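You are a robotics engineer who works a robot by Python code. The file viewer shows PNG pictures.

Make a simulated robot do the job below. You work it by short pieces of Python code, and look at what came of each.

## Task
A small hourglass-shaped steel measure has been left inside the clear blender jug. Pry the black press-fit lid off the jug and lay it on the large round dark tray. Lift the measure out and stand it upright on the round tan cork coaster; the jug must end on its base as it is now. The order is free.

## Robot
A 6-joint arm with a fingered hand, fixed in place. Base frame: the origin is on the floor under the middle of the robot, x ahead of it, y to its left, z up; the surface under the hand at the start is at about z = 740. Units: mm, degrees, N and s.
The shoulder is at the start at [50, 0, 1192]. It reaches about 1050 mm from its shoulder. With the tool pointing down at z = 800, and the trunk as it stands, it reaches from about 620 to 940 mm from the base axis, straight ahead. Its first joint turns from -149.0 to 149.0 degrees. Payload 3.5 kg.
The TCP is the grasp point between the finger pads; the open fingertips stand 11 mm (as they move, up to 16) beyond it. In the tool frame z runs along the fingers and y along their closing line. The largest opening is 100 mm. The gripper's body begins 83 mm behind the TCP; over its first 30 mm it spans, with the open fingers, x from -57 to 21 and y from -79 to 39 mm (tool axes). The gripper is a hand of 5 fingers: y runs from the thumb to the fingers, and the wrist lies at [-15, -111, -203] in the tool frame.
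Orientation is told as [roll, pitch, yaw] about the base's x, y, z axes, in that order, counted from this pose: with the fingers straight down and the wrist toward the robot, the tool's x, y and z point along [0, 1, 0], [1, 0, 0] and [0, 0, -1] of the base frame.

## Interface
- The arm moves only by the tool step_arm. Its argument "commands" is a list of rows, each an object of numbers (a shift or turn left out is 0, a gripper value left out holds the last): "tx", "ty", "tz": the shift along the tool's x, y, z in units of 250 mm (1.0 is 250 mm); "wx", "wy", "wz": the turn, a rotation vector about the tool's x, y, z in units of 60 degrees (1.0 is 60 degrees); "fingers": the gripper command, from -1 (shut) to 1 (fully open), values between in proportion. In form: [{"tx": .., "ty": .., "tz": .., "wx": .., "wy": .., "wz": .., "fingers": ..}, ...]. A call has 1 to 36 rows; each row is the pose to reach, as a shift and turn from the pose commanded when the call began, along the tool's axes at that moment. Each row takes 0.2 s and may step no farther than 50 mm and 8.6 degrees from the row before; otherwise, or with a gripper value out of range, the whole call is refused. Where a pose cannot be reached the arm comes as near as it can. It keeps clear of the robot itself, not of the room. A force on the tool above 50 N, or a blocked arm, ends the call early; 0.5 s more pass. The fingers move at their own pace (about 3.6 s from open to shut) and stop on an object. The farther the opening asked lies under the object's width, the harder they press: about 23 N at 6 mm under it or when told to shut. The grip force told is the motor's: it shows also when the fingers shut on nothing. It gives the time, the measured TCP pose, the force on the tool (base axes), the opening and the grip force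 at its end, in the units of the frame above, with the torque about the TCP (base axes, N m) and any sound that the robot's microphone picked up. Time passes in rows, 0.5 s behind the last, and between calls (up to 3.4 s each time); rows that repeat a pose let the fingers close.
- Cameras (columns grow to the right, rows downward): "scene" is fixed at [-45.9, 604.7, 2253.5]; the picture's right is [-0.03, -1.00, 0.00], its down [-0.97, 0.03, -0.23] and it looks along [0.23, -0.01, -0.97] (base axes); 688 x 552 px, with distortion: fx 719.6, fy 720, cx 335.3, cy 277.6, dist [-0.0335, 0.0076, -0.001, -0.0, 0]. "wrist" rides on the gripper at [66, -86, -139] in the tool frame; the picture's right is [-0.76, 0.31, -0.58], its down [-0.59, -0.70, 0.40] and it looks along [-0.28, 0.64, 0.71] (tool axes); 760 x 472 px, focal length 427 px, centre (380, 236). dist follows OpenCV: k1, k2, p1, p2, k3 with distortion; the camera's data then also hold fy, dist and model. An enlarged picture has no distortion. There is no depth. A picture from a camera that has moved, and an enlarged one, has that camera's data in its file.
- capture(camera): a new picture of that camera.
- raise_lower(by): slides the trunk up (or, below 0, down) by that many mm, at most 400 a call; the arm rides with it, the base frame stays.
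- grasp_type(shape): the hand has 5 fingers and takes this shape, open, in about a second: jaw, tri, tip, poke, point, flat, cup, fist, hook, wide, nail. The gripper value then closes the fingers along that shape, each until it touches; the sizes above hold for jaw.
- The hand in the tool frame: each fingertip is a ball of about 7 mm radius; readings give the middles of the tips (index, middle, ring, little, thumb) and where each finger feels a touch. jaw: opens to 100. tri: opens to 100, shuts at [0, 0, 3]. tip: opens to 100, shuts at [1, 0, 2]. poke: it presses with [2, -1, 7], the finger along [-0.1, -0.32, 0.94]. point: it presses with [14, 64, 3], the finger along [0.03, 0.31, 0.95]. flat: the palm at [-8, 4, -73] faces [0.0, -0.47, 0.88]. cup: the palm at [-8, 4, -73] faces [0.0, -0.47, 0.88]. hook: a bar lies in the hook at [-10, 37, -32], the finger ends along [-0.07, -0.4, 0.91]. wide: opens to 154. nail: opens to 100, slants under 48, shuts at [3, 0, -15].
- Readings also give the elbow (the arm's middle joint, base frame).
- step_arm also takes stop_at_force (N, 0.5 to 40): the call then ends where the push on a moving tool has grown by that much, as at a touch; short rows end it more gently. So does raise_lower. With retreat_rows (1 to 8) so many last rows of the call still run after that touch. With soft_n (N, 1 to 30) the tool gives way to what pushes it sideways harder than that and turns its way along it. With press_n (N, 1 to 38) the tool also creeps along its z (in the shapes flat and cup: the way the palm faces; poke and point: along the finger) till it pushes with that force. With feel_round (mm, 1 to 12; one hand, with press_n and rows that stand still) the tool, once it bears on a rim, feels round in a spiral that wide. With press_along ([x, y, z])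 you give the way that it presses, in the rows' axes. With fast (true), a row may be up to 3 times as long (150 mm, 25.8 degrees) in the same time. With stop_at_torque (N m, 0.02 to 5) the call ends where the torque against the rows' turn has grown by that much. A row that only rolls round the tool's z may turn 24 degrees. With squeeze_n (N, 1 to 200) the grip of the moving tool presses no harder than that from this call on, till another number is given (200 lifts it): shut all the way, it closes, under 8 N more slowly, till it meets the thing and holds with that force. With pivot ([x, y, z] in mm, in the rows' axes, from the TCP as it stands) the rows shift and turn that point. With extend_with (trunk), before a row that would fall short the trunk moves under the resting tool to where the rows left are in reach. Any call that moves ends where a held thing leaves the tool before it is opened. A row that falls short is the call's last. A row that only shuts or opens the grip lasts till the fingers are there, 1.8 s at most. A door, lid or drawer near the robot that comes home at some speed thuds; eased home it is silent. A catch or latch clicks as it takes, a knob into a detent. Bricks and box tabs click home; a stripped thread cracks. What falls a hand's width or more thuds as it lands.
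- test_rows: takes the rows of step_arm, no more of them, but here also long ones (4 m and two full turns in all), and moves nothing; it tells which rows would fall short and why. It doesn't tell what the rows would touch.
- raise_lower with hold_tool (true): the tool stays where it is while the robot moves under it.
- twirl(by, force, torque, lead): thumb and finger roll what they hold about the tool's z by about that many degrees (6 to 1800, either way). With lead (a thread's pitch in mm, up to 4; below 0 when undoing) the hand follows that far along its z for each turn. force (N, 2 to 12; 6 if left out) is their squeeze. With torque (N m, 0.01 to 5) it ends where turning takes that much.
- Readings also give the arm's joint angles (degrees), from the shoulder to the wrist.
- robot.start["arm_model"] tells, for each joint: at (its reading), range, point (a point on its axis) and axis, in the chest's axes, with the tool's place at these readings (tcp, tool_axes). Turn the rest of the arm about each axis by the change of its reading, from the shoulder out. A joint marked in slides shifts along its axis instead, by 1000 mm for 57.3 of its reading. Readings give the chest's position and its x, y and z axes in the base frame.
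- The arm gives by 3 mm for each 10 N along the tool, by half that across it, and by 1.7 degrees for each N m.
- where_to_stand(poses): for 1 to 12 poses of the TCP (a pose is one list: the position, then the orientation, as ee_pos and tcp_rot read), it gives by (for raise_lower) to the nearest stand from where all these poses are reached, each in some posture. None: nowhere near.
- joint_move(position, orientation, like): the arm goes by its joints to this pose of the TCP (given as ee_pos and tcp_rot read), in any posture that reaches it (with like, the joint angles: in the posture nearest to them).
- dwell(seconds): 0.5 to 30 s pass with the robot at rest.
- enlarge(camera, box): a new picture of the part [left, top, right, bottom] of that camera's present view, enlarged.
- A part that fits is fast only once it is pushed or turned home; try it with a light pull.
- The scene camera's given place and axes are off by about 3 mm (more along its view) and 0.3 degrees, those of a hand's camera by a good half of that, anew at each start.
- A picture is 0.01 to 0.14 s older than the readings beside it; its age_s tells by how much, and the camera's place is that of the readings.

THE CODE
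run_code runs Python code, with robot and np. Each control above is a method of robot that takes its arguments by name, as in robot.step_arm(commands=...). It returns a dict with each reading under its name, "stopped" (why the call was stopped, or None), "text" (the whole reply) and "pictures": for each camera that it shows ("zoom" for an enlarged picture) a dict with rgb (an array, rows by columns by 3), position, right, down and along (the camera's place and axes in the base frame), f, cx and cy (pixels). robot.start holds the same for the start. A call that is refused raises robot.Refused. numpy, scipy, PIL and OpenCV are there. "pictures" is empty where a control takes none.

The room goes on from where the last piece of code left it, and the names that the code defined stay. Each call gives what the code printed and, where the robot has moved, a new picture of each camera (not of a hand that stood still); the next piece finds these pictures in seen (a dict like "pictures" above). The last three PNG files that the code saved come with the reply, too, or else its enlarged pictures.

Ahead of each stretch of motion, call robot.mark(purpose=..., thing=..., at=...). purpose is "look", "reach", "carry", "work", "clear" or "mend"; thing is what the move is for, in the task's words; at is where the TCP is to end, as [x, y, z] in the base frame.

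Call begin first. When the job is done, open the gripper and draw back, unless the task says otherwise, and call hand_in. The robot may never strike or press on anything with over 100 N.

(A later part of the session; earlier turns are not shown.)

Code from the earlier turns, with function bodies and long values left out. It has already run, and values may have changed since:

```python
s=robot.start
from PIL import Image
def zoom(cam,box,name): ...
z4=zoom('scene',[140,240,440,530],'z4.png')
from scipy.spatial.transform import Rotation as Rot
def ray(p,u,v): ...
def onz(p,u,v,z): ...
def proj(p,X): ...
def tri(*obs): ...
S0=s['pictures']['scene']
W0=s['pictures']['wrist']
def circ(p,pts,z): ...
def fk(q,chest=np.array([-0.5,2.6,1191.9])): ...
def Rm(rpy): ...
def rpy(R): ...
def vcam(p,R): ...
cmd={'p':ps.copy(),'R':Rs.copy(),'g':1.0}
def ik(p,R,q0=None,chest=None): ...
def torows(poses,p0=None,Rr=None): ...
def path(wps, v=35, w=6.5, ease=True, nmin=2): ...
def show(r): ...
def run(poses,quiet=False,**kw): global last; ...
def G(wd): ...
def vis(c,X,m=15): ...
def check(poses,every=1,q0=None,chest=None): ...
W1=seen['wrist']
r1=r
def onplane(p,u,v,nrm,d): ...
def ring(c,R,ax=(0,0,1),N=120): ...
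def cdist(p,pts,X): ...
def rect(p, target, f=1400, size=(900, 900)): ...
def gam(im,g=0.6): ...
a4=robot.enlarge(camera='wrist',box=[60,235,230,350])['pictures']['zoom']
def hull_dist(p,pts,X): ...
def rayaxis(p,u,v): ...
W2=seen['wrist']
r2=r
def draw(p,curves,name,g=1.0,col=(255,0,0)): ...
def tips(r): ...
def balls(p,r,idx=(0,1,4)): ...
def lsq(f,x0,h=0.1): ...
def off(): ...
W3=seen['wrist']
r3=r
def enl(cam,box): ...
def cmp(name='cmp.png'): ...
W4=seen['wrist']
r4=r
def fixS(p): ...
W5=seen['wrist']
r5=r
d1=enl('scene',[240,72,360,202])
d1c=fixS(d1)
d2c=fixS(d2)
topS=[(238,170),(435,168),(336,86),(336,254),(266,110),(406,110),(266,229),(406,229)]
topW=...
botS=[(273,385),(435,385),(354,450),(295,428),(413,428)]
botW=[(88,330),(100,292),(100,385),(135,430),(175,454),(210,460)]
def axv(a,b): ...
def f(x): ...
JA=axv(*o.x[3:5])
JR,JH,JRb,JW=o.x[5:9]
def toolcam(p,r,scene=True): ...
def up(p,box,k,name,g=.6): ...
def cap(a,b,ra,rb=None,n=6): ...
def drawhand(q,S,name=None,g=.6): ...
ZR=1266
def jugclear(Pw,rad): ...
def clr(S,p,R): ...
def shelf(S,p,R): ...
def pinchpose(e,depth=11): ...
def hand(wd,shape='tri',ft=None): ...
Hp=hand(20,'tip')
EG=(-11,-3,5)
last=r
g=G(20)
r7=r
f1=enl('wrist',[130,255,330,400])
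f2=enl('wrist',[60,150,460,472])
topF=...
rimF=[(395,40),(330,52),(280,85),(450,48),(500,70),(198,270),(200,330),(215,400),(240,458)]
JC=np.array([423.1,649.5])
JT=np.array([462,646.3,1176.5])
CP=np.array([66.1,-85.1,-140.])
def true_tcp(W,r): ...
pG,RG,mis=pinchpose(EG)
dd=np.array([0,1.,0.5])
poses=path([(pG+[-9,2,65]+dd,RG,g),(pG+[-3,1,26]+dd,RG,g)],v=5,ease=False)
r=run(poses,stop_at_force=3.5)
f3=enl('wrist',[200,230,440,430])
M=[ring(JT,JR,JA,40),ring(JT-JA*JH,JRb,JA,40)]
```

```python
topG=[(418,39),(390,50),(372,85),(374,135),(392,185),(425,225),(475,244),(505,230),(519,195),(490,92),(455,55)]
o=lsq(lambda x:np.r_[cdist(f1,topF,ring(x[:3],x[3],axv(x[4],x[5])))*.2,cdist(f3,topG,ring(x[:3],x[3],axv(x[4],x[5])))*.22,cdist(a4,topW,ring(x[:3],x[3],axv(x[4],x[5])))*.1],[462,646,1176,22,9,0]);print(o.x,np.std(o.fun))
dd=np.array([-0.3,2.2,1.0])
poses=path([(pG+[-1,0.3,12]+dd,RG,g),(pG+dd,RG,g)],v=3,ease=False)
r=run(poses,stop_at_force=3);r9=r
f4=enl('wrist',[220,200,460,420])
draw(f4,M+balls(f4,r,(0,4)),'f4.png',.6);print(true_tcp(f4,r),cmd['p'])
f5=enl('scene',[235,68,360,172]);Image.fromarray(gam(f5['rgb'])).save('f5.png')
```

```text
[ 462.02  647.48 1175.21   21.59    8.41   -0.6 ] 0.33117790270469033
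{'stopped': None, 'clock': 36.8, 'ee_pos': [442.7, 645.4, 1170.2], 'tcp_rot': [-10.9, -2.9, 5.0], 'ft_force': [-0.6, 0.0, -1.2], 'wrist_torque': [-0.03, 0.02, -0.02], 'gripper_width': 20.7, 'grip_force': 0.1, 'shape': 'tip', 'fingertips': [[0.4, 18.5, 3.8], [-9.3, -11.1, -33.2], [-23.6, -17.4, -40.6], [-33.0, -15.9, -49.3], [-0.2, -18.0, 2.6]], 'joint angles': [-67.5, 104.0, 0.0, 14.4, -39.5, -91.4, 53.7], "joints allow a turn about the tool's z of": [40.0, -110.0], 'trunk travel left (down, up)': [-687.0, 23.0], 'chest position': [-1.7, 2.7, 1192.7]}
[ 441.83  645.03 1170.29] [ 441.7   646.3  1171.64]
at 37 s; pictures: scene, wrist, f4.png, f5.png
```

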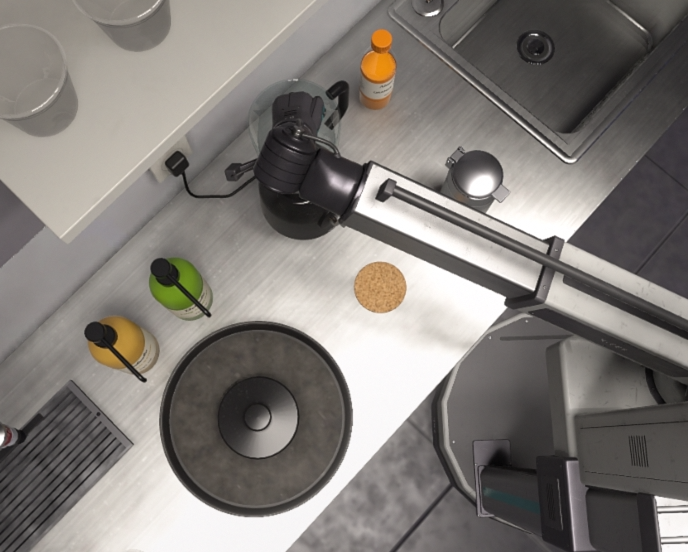

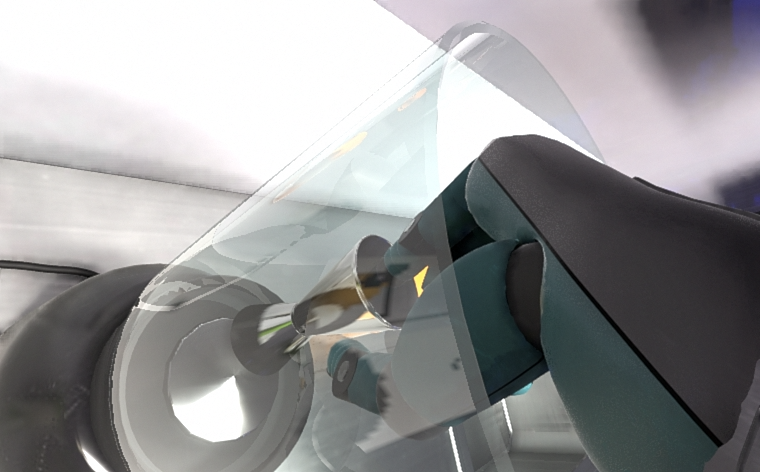

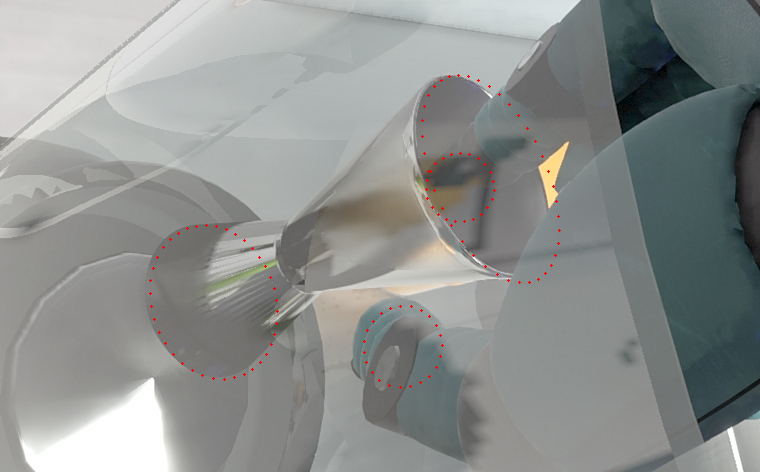

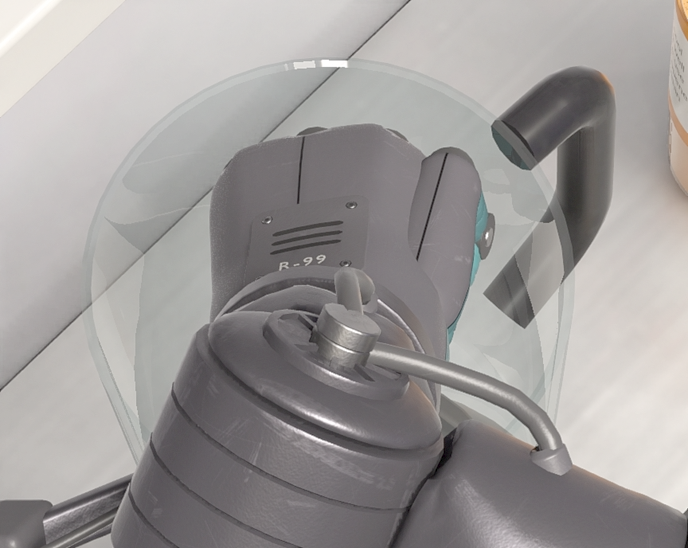

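```python
r=run([(cmd['p'],cmd['R'],-1)]*3,squeeze_n=14);r10=r
f4=enl('wrist',[220,200,460,420])
draw(f4,M+balls(f4,r,(0,4)),'f4.png',.6);print(true_tcp(f4,r),cmd['p'])
```

```text
{'stopped': None, 'clock': 41.5, 'ee_pos': [442.7, 645.3, 1170.2], 'tcp_rot': [-10.9, -2.9, 5.0], 'ft_force': [0.3, 0.8, 0.9], 'mean force': [-0.12, -0.02, 0.09], 'wrist_torque': [0.02, 0.01, -0.02], 'gripper_width': 0.0, 'grip_force': 14.7, 'shape': 'tip', 'fingertips': [[1.9, 6.7, 1.5], [-9.5, -11.4, -34.2], [-23.1, -17.7, -44.4], [-31.8, -16.6, -52.4], [1.0, -4.4, 3.4]], 'touch': [[1.9, 3.1, 1.9], None, None, None, [1.6, 0.2, 3.6]], 'joint angles': [-67.5, 104.0, 0.0, 14.4, -39.5, -91.4, 53.7], "joints allow a turn about the tool's z of": [40.0, -110.0], 'trunk travel left (down, up)': [-687.0, 23.0], 'chest position': [-1.7, 2.8, 1192.7]}
[ 441.83  645.03 1170.39] [ 441.7   646.3  1171.64]
at 42 s; pictures: scene, wrist, f4.png
```

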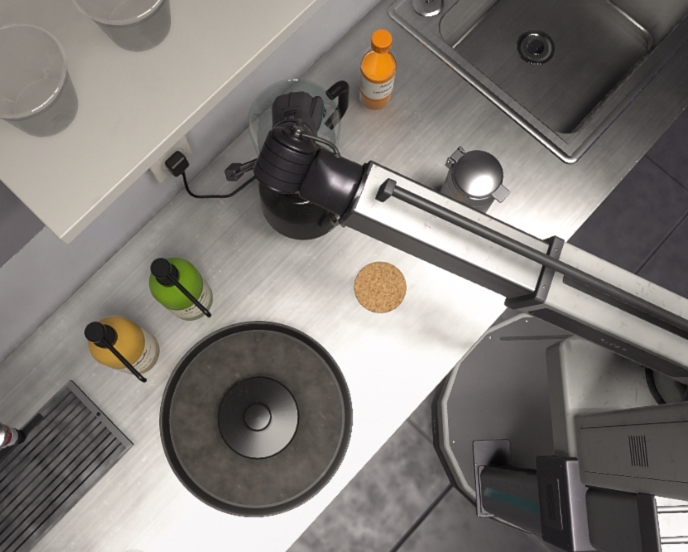

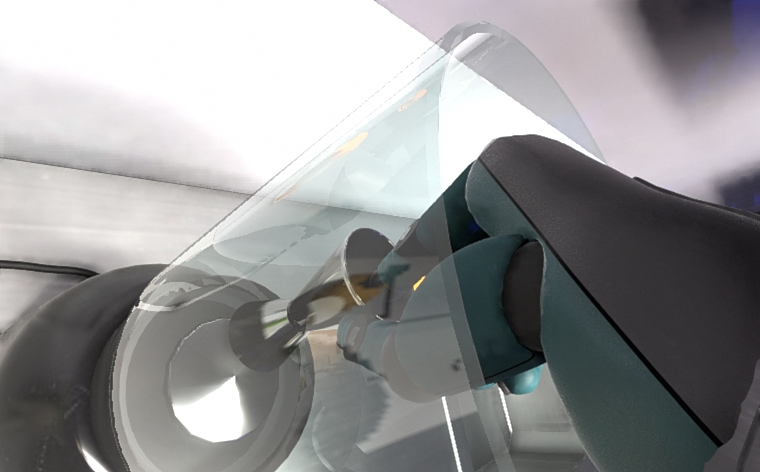

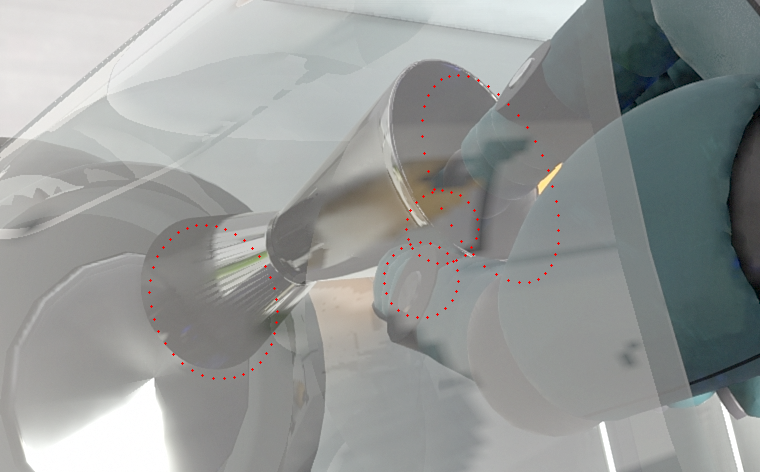

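```python
CO=circ(fixS(z4),[(465,89),(563,89),(514,40),(514,137)],915);print(CO)
robot.mark(purpose='carry',thing='steel measure',at=[float(CO[0]-19),float(CO[1]-5),995.])
p0=cmd['p'].copy()
poses=[(p0+[-.5,0,2],RG,-1)]+[(p0+[-min(10,.25*z)-max(0,z-70)*.2,0,z],RG,-1) for z in range(5,101,5)]
Hc=hand(0,'tip')
print([round(clr(Hc,p-dd,R).min()) for p,R,_ in poses])
r=run(poses,stop_at_force=5);r11=r
f6=enl('wrist',[210,205,430,390])
Image.fromarray(gam(f6['rgb'])).save('f6.png');print(true_tcp(f6,r),cmd['p'])
```

```text
[244.86 506.83  50.03   0.33]
[6, 7, 8, 9, 9, 10, 11, 12, 13, 13, 13, 14, 16, 18, 21, 24, 28, 30, 32, 34, 36]
{'stopped': None, 'clock': 47.0, 'ee_pos': [426.4, 644.7, 1271.3], 'tcp_rot': [-10.9, -2.9, 5.0], 'ft_force': [-0.9, -0.2, -0.1], 'wrist_torque': [0.0, 0.01, -0.03], 'gripper_width': 0.0, 'grip_force': 13.7, 'shape': 'tip', 'fingertips': [[2.2, 8.0, 1.6], [-7.7, -14.5, -46.9], [-23.9, -20.4, -55.4], [-32.4, -16.3, -63.2], [0.6, -4.3, 4.3]], 'touch': [[1.1, 4.0, 1.6], None, None, None, [1.3, 1.3, 3.5]], 'joint angles': [-68.7, 111.5, 0.0, 15.7, -40.2, -97.9, 49.7], "joints allow a turn about the tool's z of": [30.0, -100.0], 'trunk travel left (down, up)': [-687.0, 23.0], 'chest position': [-1.7, 2.7, 1192.7]}
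[ 426.43  643.93 1270.29] [ 425.7   646.3  1271.64]
at 47 s; pictures: scene, wrist, f6.png
```

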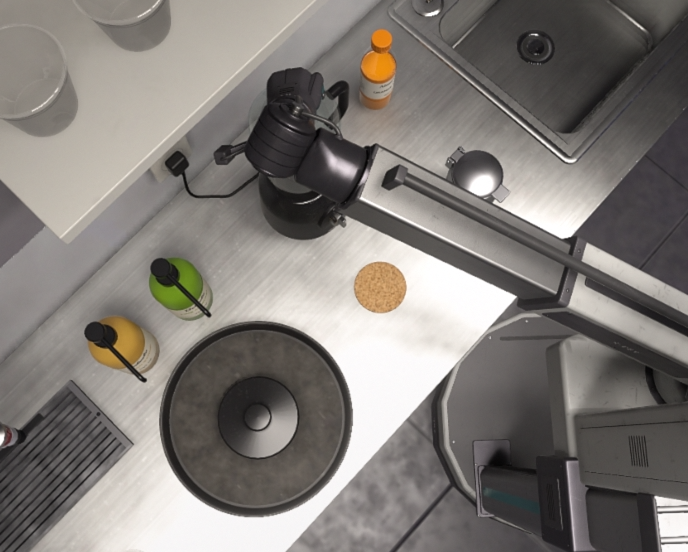

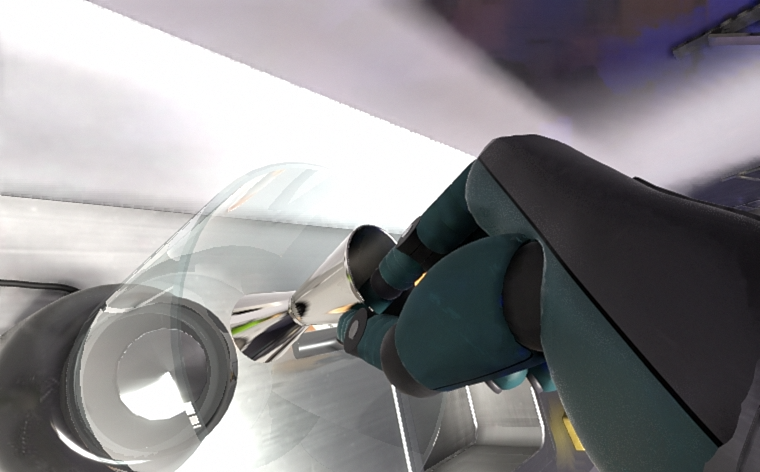

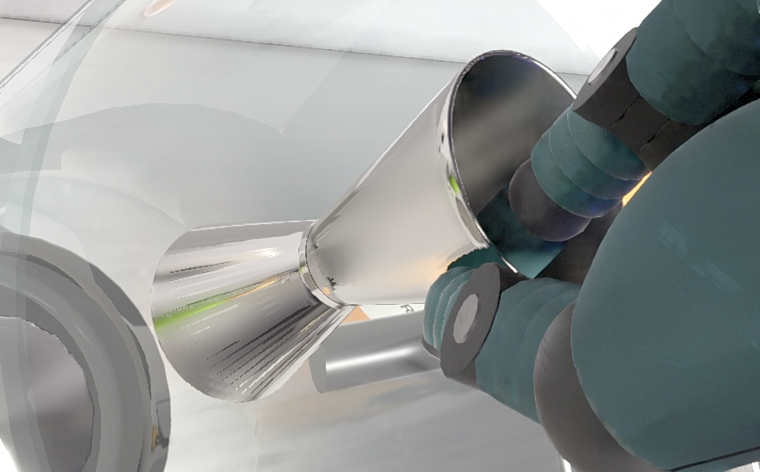

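```python
botF=[(125,315),(135,272),(165,243),(135,358),(165,392),(210,407),(245,399)]
def f(x):
    A=axv(x[3],x[4]);T=ring(x[:3],x[5],A);B=ring(x[:3]-A*x[6],x[7],A)
    return np.r_[cdist(f1,topF,T)*.2,cdist(f3,topG,T)*.2,cdist(a4,topW,T)*.15,cdist(a4,botW,B)*.15,cdist(f1,botF,B)*.25,cdist(d2c,botS,B)*.1,cdist(d2c,topS,T)*.1]
o=lsq(f,[462,646,1176,9,0,22,87,19]);print(o.x,np.std(o.fun));JR,JH,JRb=o.x[5:8]
def fitheld(p,top,bot,x0):
    def f(x):
        A=axv(x[3],x[4]);return np.r_[cdist(p,top,ring(x[:3],JR,A))*.16,cdist(p,bot,ring(x[:3]-A*JH,JRb,A))*.22]
    o=lsq(f,x0);print(o.x,np.std(o.fun),np.sqrt(np.diag(np.linalg.inv(o.jac.T@o.jac)))*.3);return o.x[:3],axv(*o.x[3:5])
top6=[(497,49),(470,60),(453,90),(450,135),(460,185),(483,232),(515,270),(530,57),(555,75),(574,94)]
bot6=[(150,305),(157,268),(180,237),(157,345),(180,378),(210,397),(240,403),(265,398)]
T6,A6=fitheld(f6,top6,bot6,[446,650,1276,9,0])
pt=true_tcp(f6,r11);Rn=Rm(r11['tcp_rot'])
Tt=Rn.T@(T6-pt);At=Rn.T@A6;Bt=Tt-At*JH;print(Tt,At,Bt)
cpt=np.array([1.3,2.3,2.7]);dv=cpt-Tt;print('contact depth',-dv@At,'radius',np.linalg.norm(dv-At*(dv@At)))
```

```text
[ 462.17  647.36 1175.31    8.76   -0.19   21.72   87.33   19.3 ] 0.4659000039757223
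[ 447.4   651.38 1275.07    5.84    0.91] 0.12888529014167077 [0.63 0.3  0.66 0.27 0.15]
[ 4.8  21.75 -4.68] [-0.18  0.15 -0.97] [20.53  8.41 80.18]
contact depth 9.510683249309537 radius 18.833691716484154
at 47 s; pictures: none, as the robot has not moved
```

```python
def upright(A):
    v=np.cross(A,[0,0,1]);return Rot.from_rotvec(v/np.linalg.norm(v)*np.arcsin(np.linalg.norm(v))).as_matrix()
RU=upright(A6)@RG;print(rpy(RU),RU@Bt)
COc=np.array([CO[0],CO[1],915.]);pP=COc-RU@Bt;print(pP)
poses=path([((405,634,1325),RU,-1),((385,618,1364),RU,-1),((320,565,1362),RU,-1),((250,518,1280),RU,-1),(pP+[0,0,130],RU,-1),(pP+[0,0,24],RU,-1)],v=28)
check(poses,2)
Jm=np.array([np.r_[q,1] for q in np.r_[ring(Bt,JRb,At,12),ring(Tt,JR,At,12)]])
def jd(S,p,R):
    Pw=p+S[:,:3]@R.T;return (np.abs(jugclear(Pw,-1.8))-1.8-S[:,3]).min()
print([(round(jd(np.r_[Hc,Jm],p,R)),round(shelf(Hc,p,R))) for p,R,_ in poses])
print(robot.test_rows(commands=torows(poses))['text'])
```

```text
[-10.6   -8.89   4.96] [ 20.52   7.23 -80.3 ]
[224.34 499.59 995.3 ]
0 [ 423.  645. 1281.] [-11.  -4.   5.] [-69.5 111.8   0.   15.7 -41.9 -97.8  49.9]
2 [ 406.  635. 1323.] [-11.  -9.   5.] [-71.6 114.7   0.   15.3 -46.4 -98.6  49.7]
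4 [ 382.  616. 1364.] [-11.  -9.   5.] [ -73.   118.4    0.    15.1  -47.4 -102.1   47.8]
6 [ 340.  580. 1363.] [-11.  -9.   5.] [ -75.9  120.1    0.    12.7  -48.7 -105.1   48.2]
8 [ 300.  551. 1353.] [-11.  -9.   5.] [ -79.1  121.     0.    10.6  -50.  -107.8   49.4]
10 [ 264.  528. 1311.] [-11.  -9.   5.] [ -82.3  119.     0.     8.   -50.5 -108.6   52.9]
12 [ 245.  515. 1264.] [-11.  -9.   5.] [ -84.2  115.7    0.     6.   -50.2 -107.8   56.7]
14 [ 233.  506. 1212.] [-11.  -9.   5.] [ -85.4  111.3    0.     4.3  -49.4 -105.8   60.9]
16 [ 226.  501. 1157.] [-11.  -9.   5.] [ -86.2  105.9    0.     2.9  -48.5 -102.9   65.6]
18 [ 224.  500. 1102.] [-11.  -9.   5.] [-86.3 100.2   0.    2.2 -47.7 -99.1  70. ]
20 [ 224.  500. 1048.] [-11.  -9.   5.] [-86.3  94.2   0.    1.8 -47.2 -95.1  74.5]
22 [ 224.  500. 1019.] [-11.  -9.   5.] [-86.3  91.    0.    1.7 -47.  -92.8  76.9]
[(28, 81), (32, 75), (36, 66), (29, 55), (22, 62), (16, 86), (16, 114), (30, 140), (49, 164), (71, 191), (92, 217), (106, 240), (111, 258), (120, 278), (128, 298), (135, 319), (140, 340), (143, 360), (144, 379), (147, 399), (152, 420), (153, 435), (154, 443)]
every row is in reach
fingertips at the last pose, as now bent (base frame): [[233.0, 501.0, 1017.0], [203.0, 497.0, 1063.0], [197.0, 483.0, 1072.0], [199.0, 476.0, 1082.0], [221.0, 499.0, 1013.0]]
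at 47 s; pictures: scene, wrist
```

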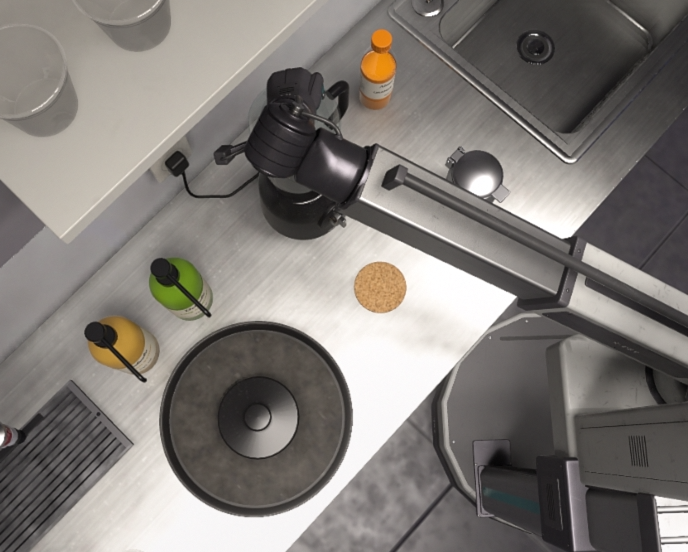

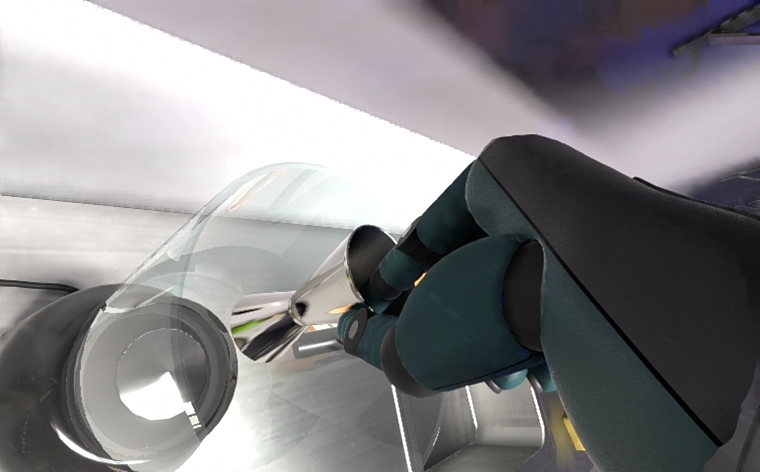

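```python
poses=path([((406,635,1328),RU,-1),((385,618,1371),RU,-1),((320,565,1368),RU,-1),((250,518,1280),RU,-1),(pP+[0,0,130],RU,-1),(pP+[0,0,24],RU,-1)],v=28)
r=run(poses);r12=r
f7=enl('wrist',[210,205,430,390]);Image.fromarray(gam(f7['rgb'])).save('f7.png')
f8=enl('wrist',[110,220,400,472]);Image.fromarray(f8['rgb']).save('f8.png');print(true_tcp(f7,r),cmd['p'])
```

```text
{'stopped': None, 'clock': 52.0, 'ee_pos': [223.1, 499.1, 1018.0], 'tcp_rot': [-10.4, -9.0, 5.0], 'ft_force': [-0.4, 0.5, -0.4], 'wrist_torque': [0.0, 0.01, -0.02], 'gripper_width': 0.0, 'grip_force': 14.5, 'shape': 'tip', 'fingertips': [[2.2, 8.0, 1.6], [-7.7, -14.5, -46.9], [-23.9, -20.4, -55.4], [-32.4, -16.3, -63.2], [1.0, -3.7, 3.1]], 'touch': [[0.7, 4.3, 2.8], None, None, None, [1.4, 0.9, 3.3]], 'joint angles': [-86.2, 91.0, 0.0, 1.5, -46.9, -92.5, 77.1], "joints allow a turn about the tool's z of": [40.0, -10.0], 'trunk travel left (down, up)': [-687.0, 23.0], 'chest position': [-1.4, 2.7, 1191.8]}
[ 223.6   497.1  1017.39] [ 224.34  499.59 1019.3 ]
at 52 s; pictures: scene, wrist, f7.png, f8.png
```

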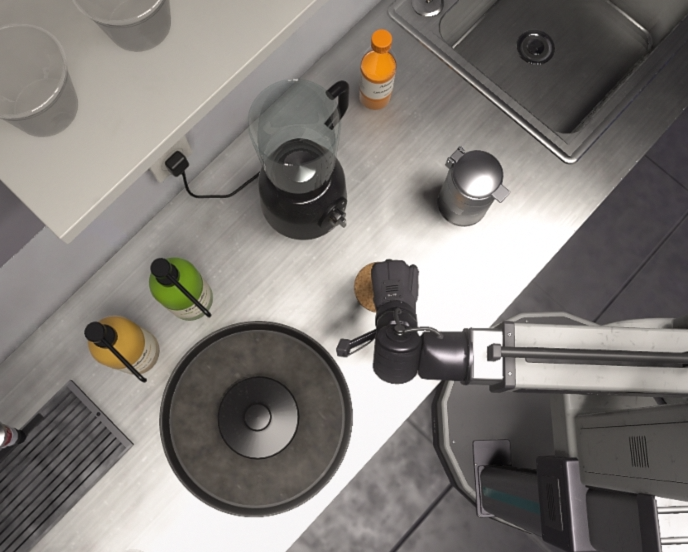

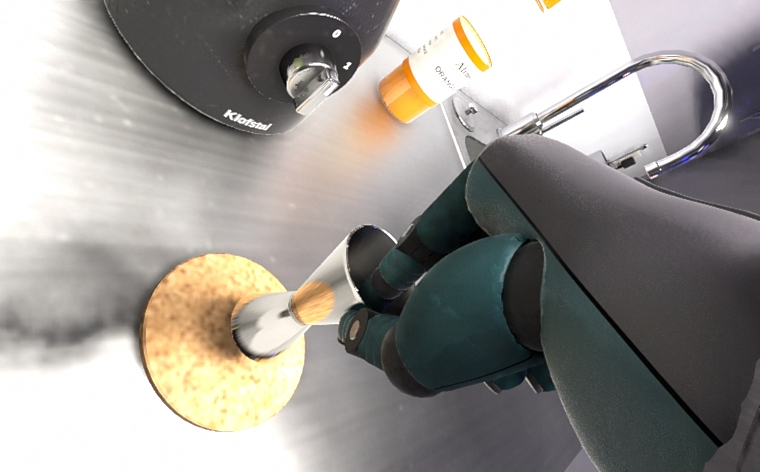

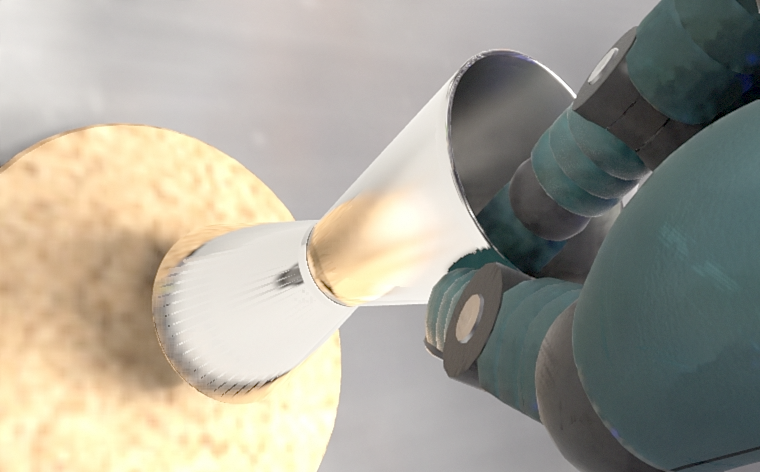

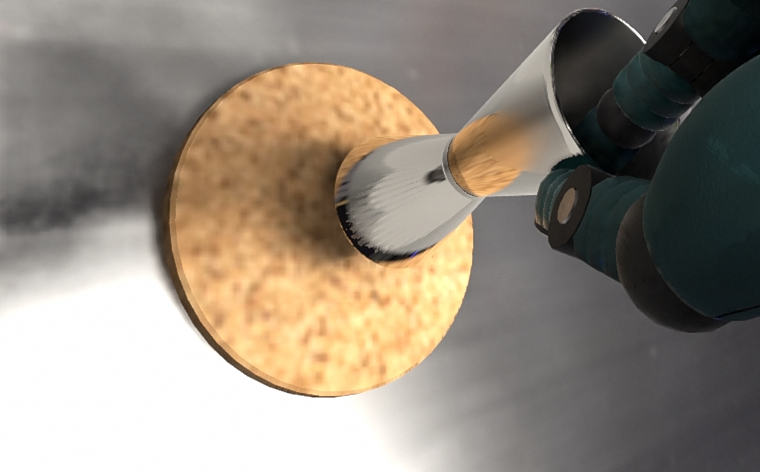

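```python
cpts=[(310,63),(250,78),(200,120),(172,190),(175,260),(205,330),(260,378),(330,395),(400,377),(450,322),(473,245),(380,80),(425,115)]
for z in (910,914,918): print(z,circ(f8,cpts,z))
T7,A7=fitheld(f7,[(497,48),(470,59),(452,90),(448,135),(458,185),(482,232),(530,56),(555,74),(574,93)],[(151,305),(158,268),(181,237),(158,345),(181,378),(211,397),(240,403),(265,398)],[245,505,1022,0,0])
B7=T7-A7*JH;print(B7)
cc=circ(f8,cpts,914);sh=np.clip(np.r_[cc[:2]-B7[:2],0],-4,4);print(sh)
p0=cmd['p'].copy()
poses=[(p0+sh*min(1,dz/10)-[0,0,dz],RU,-1) for dz in (5,10,14,16.5,18,19,20,21,22,23,24,25,26,27)]
r=run(poses,stop_at_force=2);r13=r
f9=enl('wrist',[210,205,430,390]);Image.fromarray(f9['rgb']).save('f9.png');print(true_tcp(f9,r),cmd['p'])
```

```text
910 [246.91 505.49  50.81   0.26]
914 [244.45 506.82  49.88   0.26]
918 [241.98 508.14  48.95   0.25]
[ 243.48  504.7  1024.78   -0.47    0.15] 0.12832023387982738 [0.82 0.3  0.66 0.34 0.15]
[244.2  504.48 937.45]
[0.25 2.34 0.  ]
{'stopped': "stopped in row 12: the force on the tool changed by as much as was asked; the commanded pose now lies on the row's line, as far along as the tool got", 'clock': 54.9, 'ee_pos': [225.8, 501.7, 995.6], 'tcp_rot': [-10.1, -8.9, 5.0], 'ft_force': [-0.3, -0.3, -0.3], 'wrist_torque': [0.02, -0.03, -0.03], 'gripper_width': 0.0, 'grip_force': 13.8, 'shape': 'tip', 'fingertips': [[2.2, 8.0, 1.6], [-7.7, -14.5, -46.9], [-23.9, -20.4, -55.4], [-32.4, -16.3, -63.2], [1.0, -3.7, 3.1]], 'touch': [[1.5, 3.6, 1.9], None, None, None, [0.6, 1.0, 3.1]], 'joint angles': [-86.0, 88.6, 0.0, 1.7, -46.8, -90.6, 78.7], "joints allow a turn about the tool's z of": [40.0, -10.0], 'trunk travel left (down, up)': [-687.0, 23.0], 'chest position': [-1.5, 2.6, 1191.8], 'stopped in row 12': "the force on the tool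 changed by as much as was asked; the commanded pose now lies on the row's line, as far along as the tool got"}
[225.52 501.14 995.85] [225.8 501.7 995.6]
at 55 s; pictures: scene, wrist, f9.png
```

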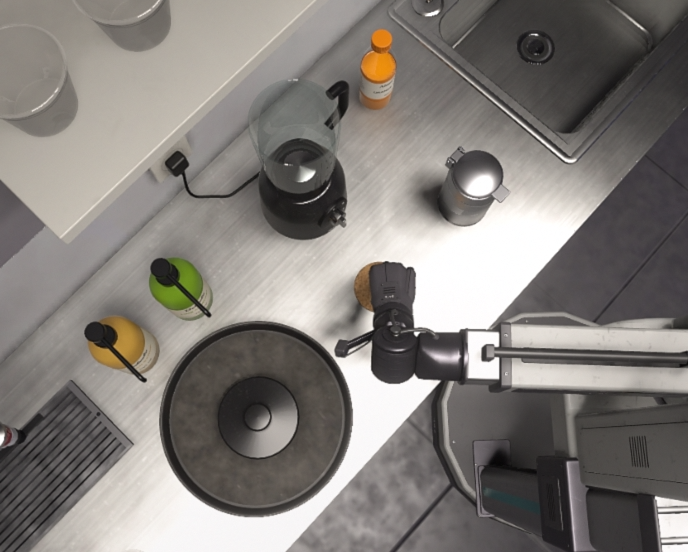

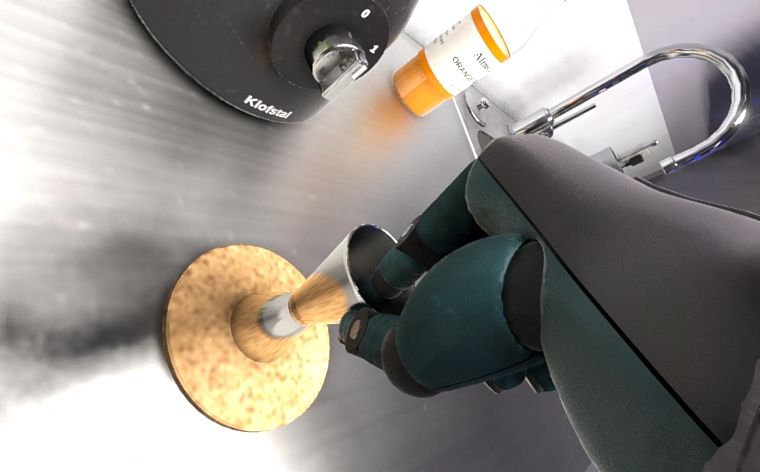

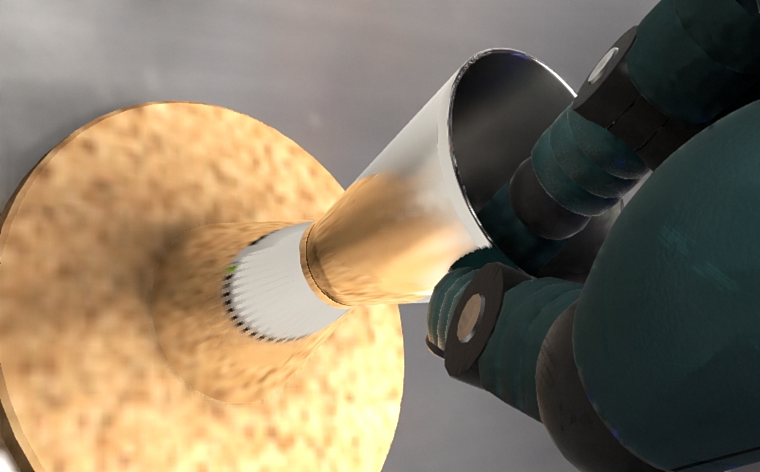

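```python
p0=cmd['p'].copy();Rr=cmd['R'].copy();pend=p0+[-70,5,150]
robot.mark(purpose='clear',thing='steel measure',at=pend.tolist())
g=G(19)
poses=[(p0,Rr,g),(p0+[0,0,3],Rr,g),(p0+[0,0,12],Rr,g),(p0+[0,0,26],Rr,g),(p0+[-2,0,46],Rr,g),(p0+[-10,1,72],Rr,g),(p0+[-26,2,100],Rr,1),(p0+[-46,3,125],Rr,1),(p0+[-62,4,142],Rr,1),(pend,Rr,1)]
r=run(poses)
g1=enl('scene',[335,240,425,325]);Image.fromarray(g1['rgb']).save('g1.png')
g2=enl('scene',[240,72,360,202])
A=gam(d1['rgb']).mean(2);B=gam(g2['rgb']).mean(2);Image.fromarray(np.dstack([A,B,B]).astype(np.uint8)).save('g2.png')
Sx=robot.capture(camera='scene')['pictures']['scene']
A=gam(S0['rgb']).mean(2);B=gam(Sx['rgb']).mean(2);Image.fromarray(np.dstack([A,B,B]).astype(np.uint8)).save('g3.png')
```

```text
{'stopped': None, 'clock': 58.1, 'ee_pos': [155.5, 507.2, 1145.6], 'tcp_rot': [-10.1, -9.0, 5.0], 'ft_force': [-0.5, -0.1, -0.5], 'wrist_torque': [0.02, 0.0, 0.0], 'gripper_width': 92.8, 'grip_force': 0.0, 'shape': 'tip', 'fingertips': [[-0.5, 50.7, 0.7], [-7.9, -12.1, -32.8], [-23.1, -15.8, -40.5], [-32.8, -17.3, -49.0], [-0.3, -52.5, 3.1]], 'joint angles': [-93.9, 104.9, 0.0, 3.0, -48.8, -107.4, 71.9], "joints allow a turn about the tool's z of": [10.0, -30.0], 'trunk travel left (down, up)': [-687.0, 23.0], 'chest position': [-1.7, 2.7, 1191.8]}
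at 58 s; pictures: scene, wrist, g1.png, g2.png, g3.png
```

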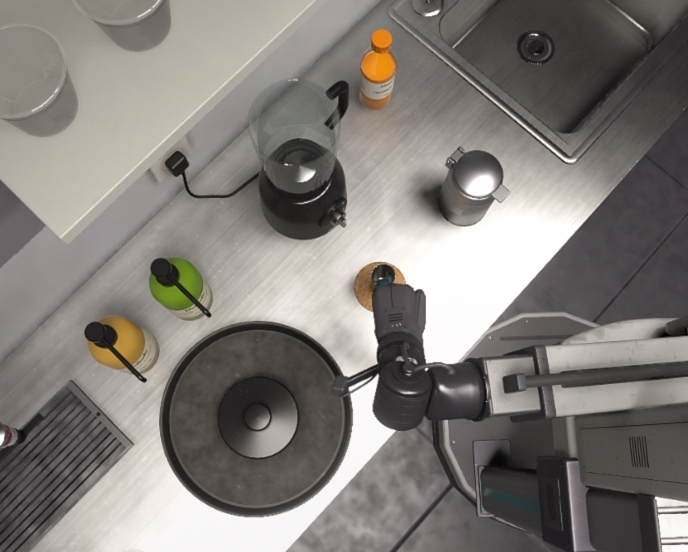

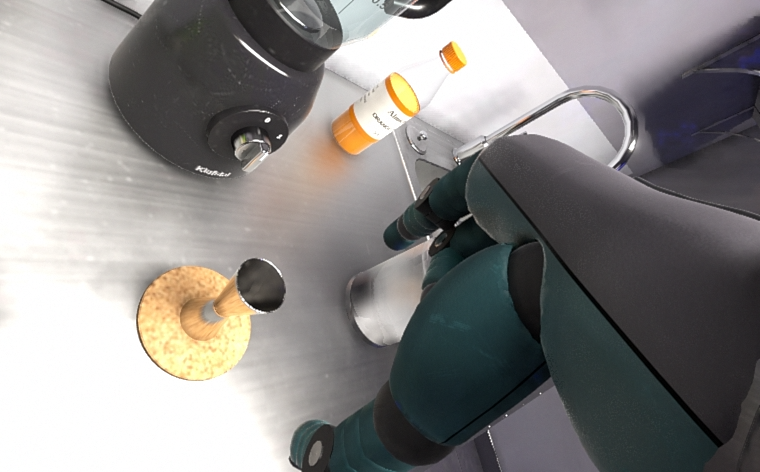

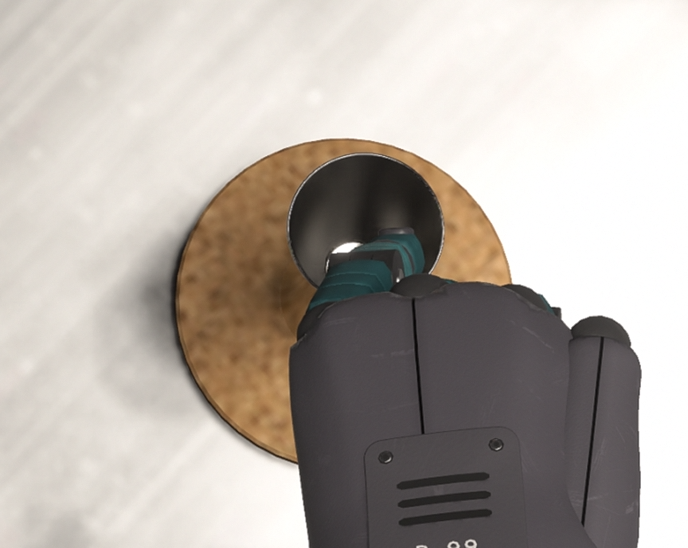

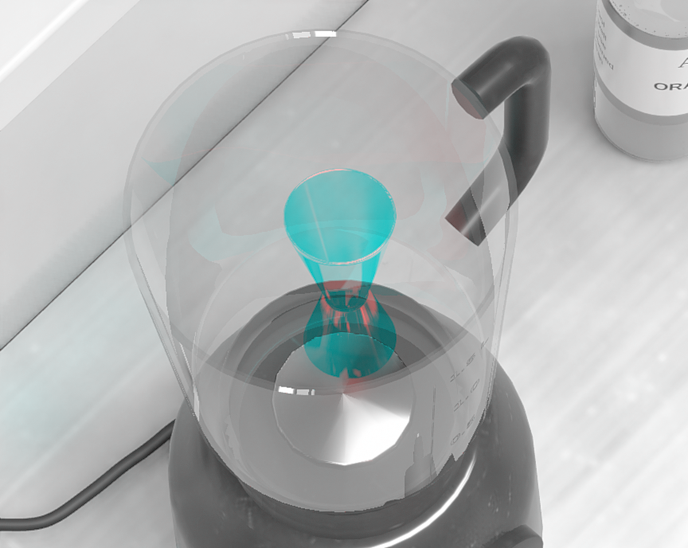

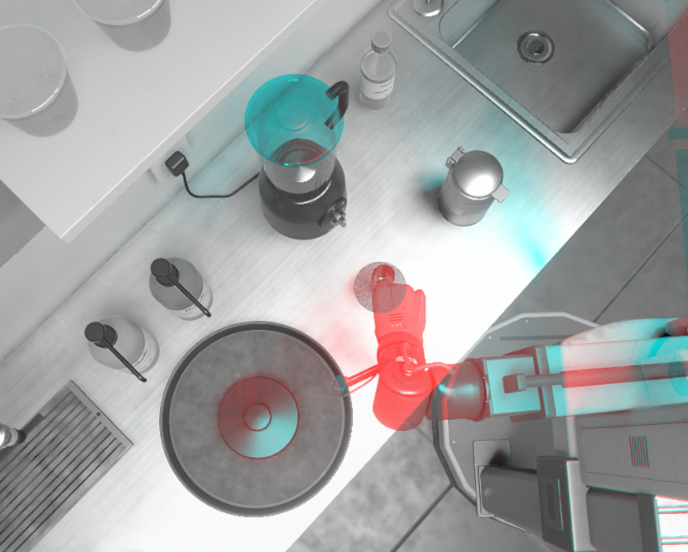

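Request:
hand_in()

```text
Handed in.
```

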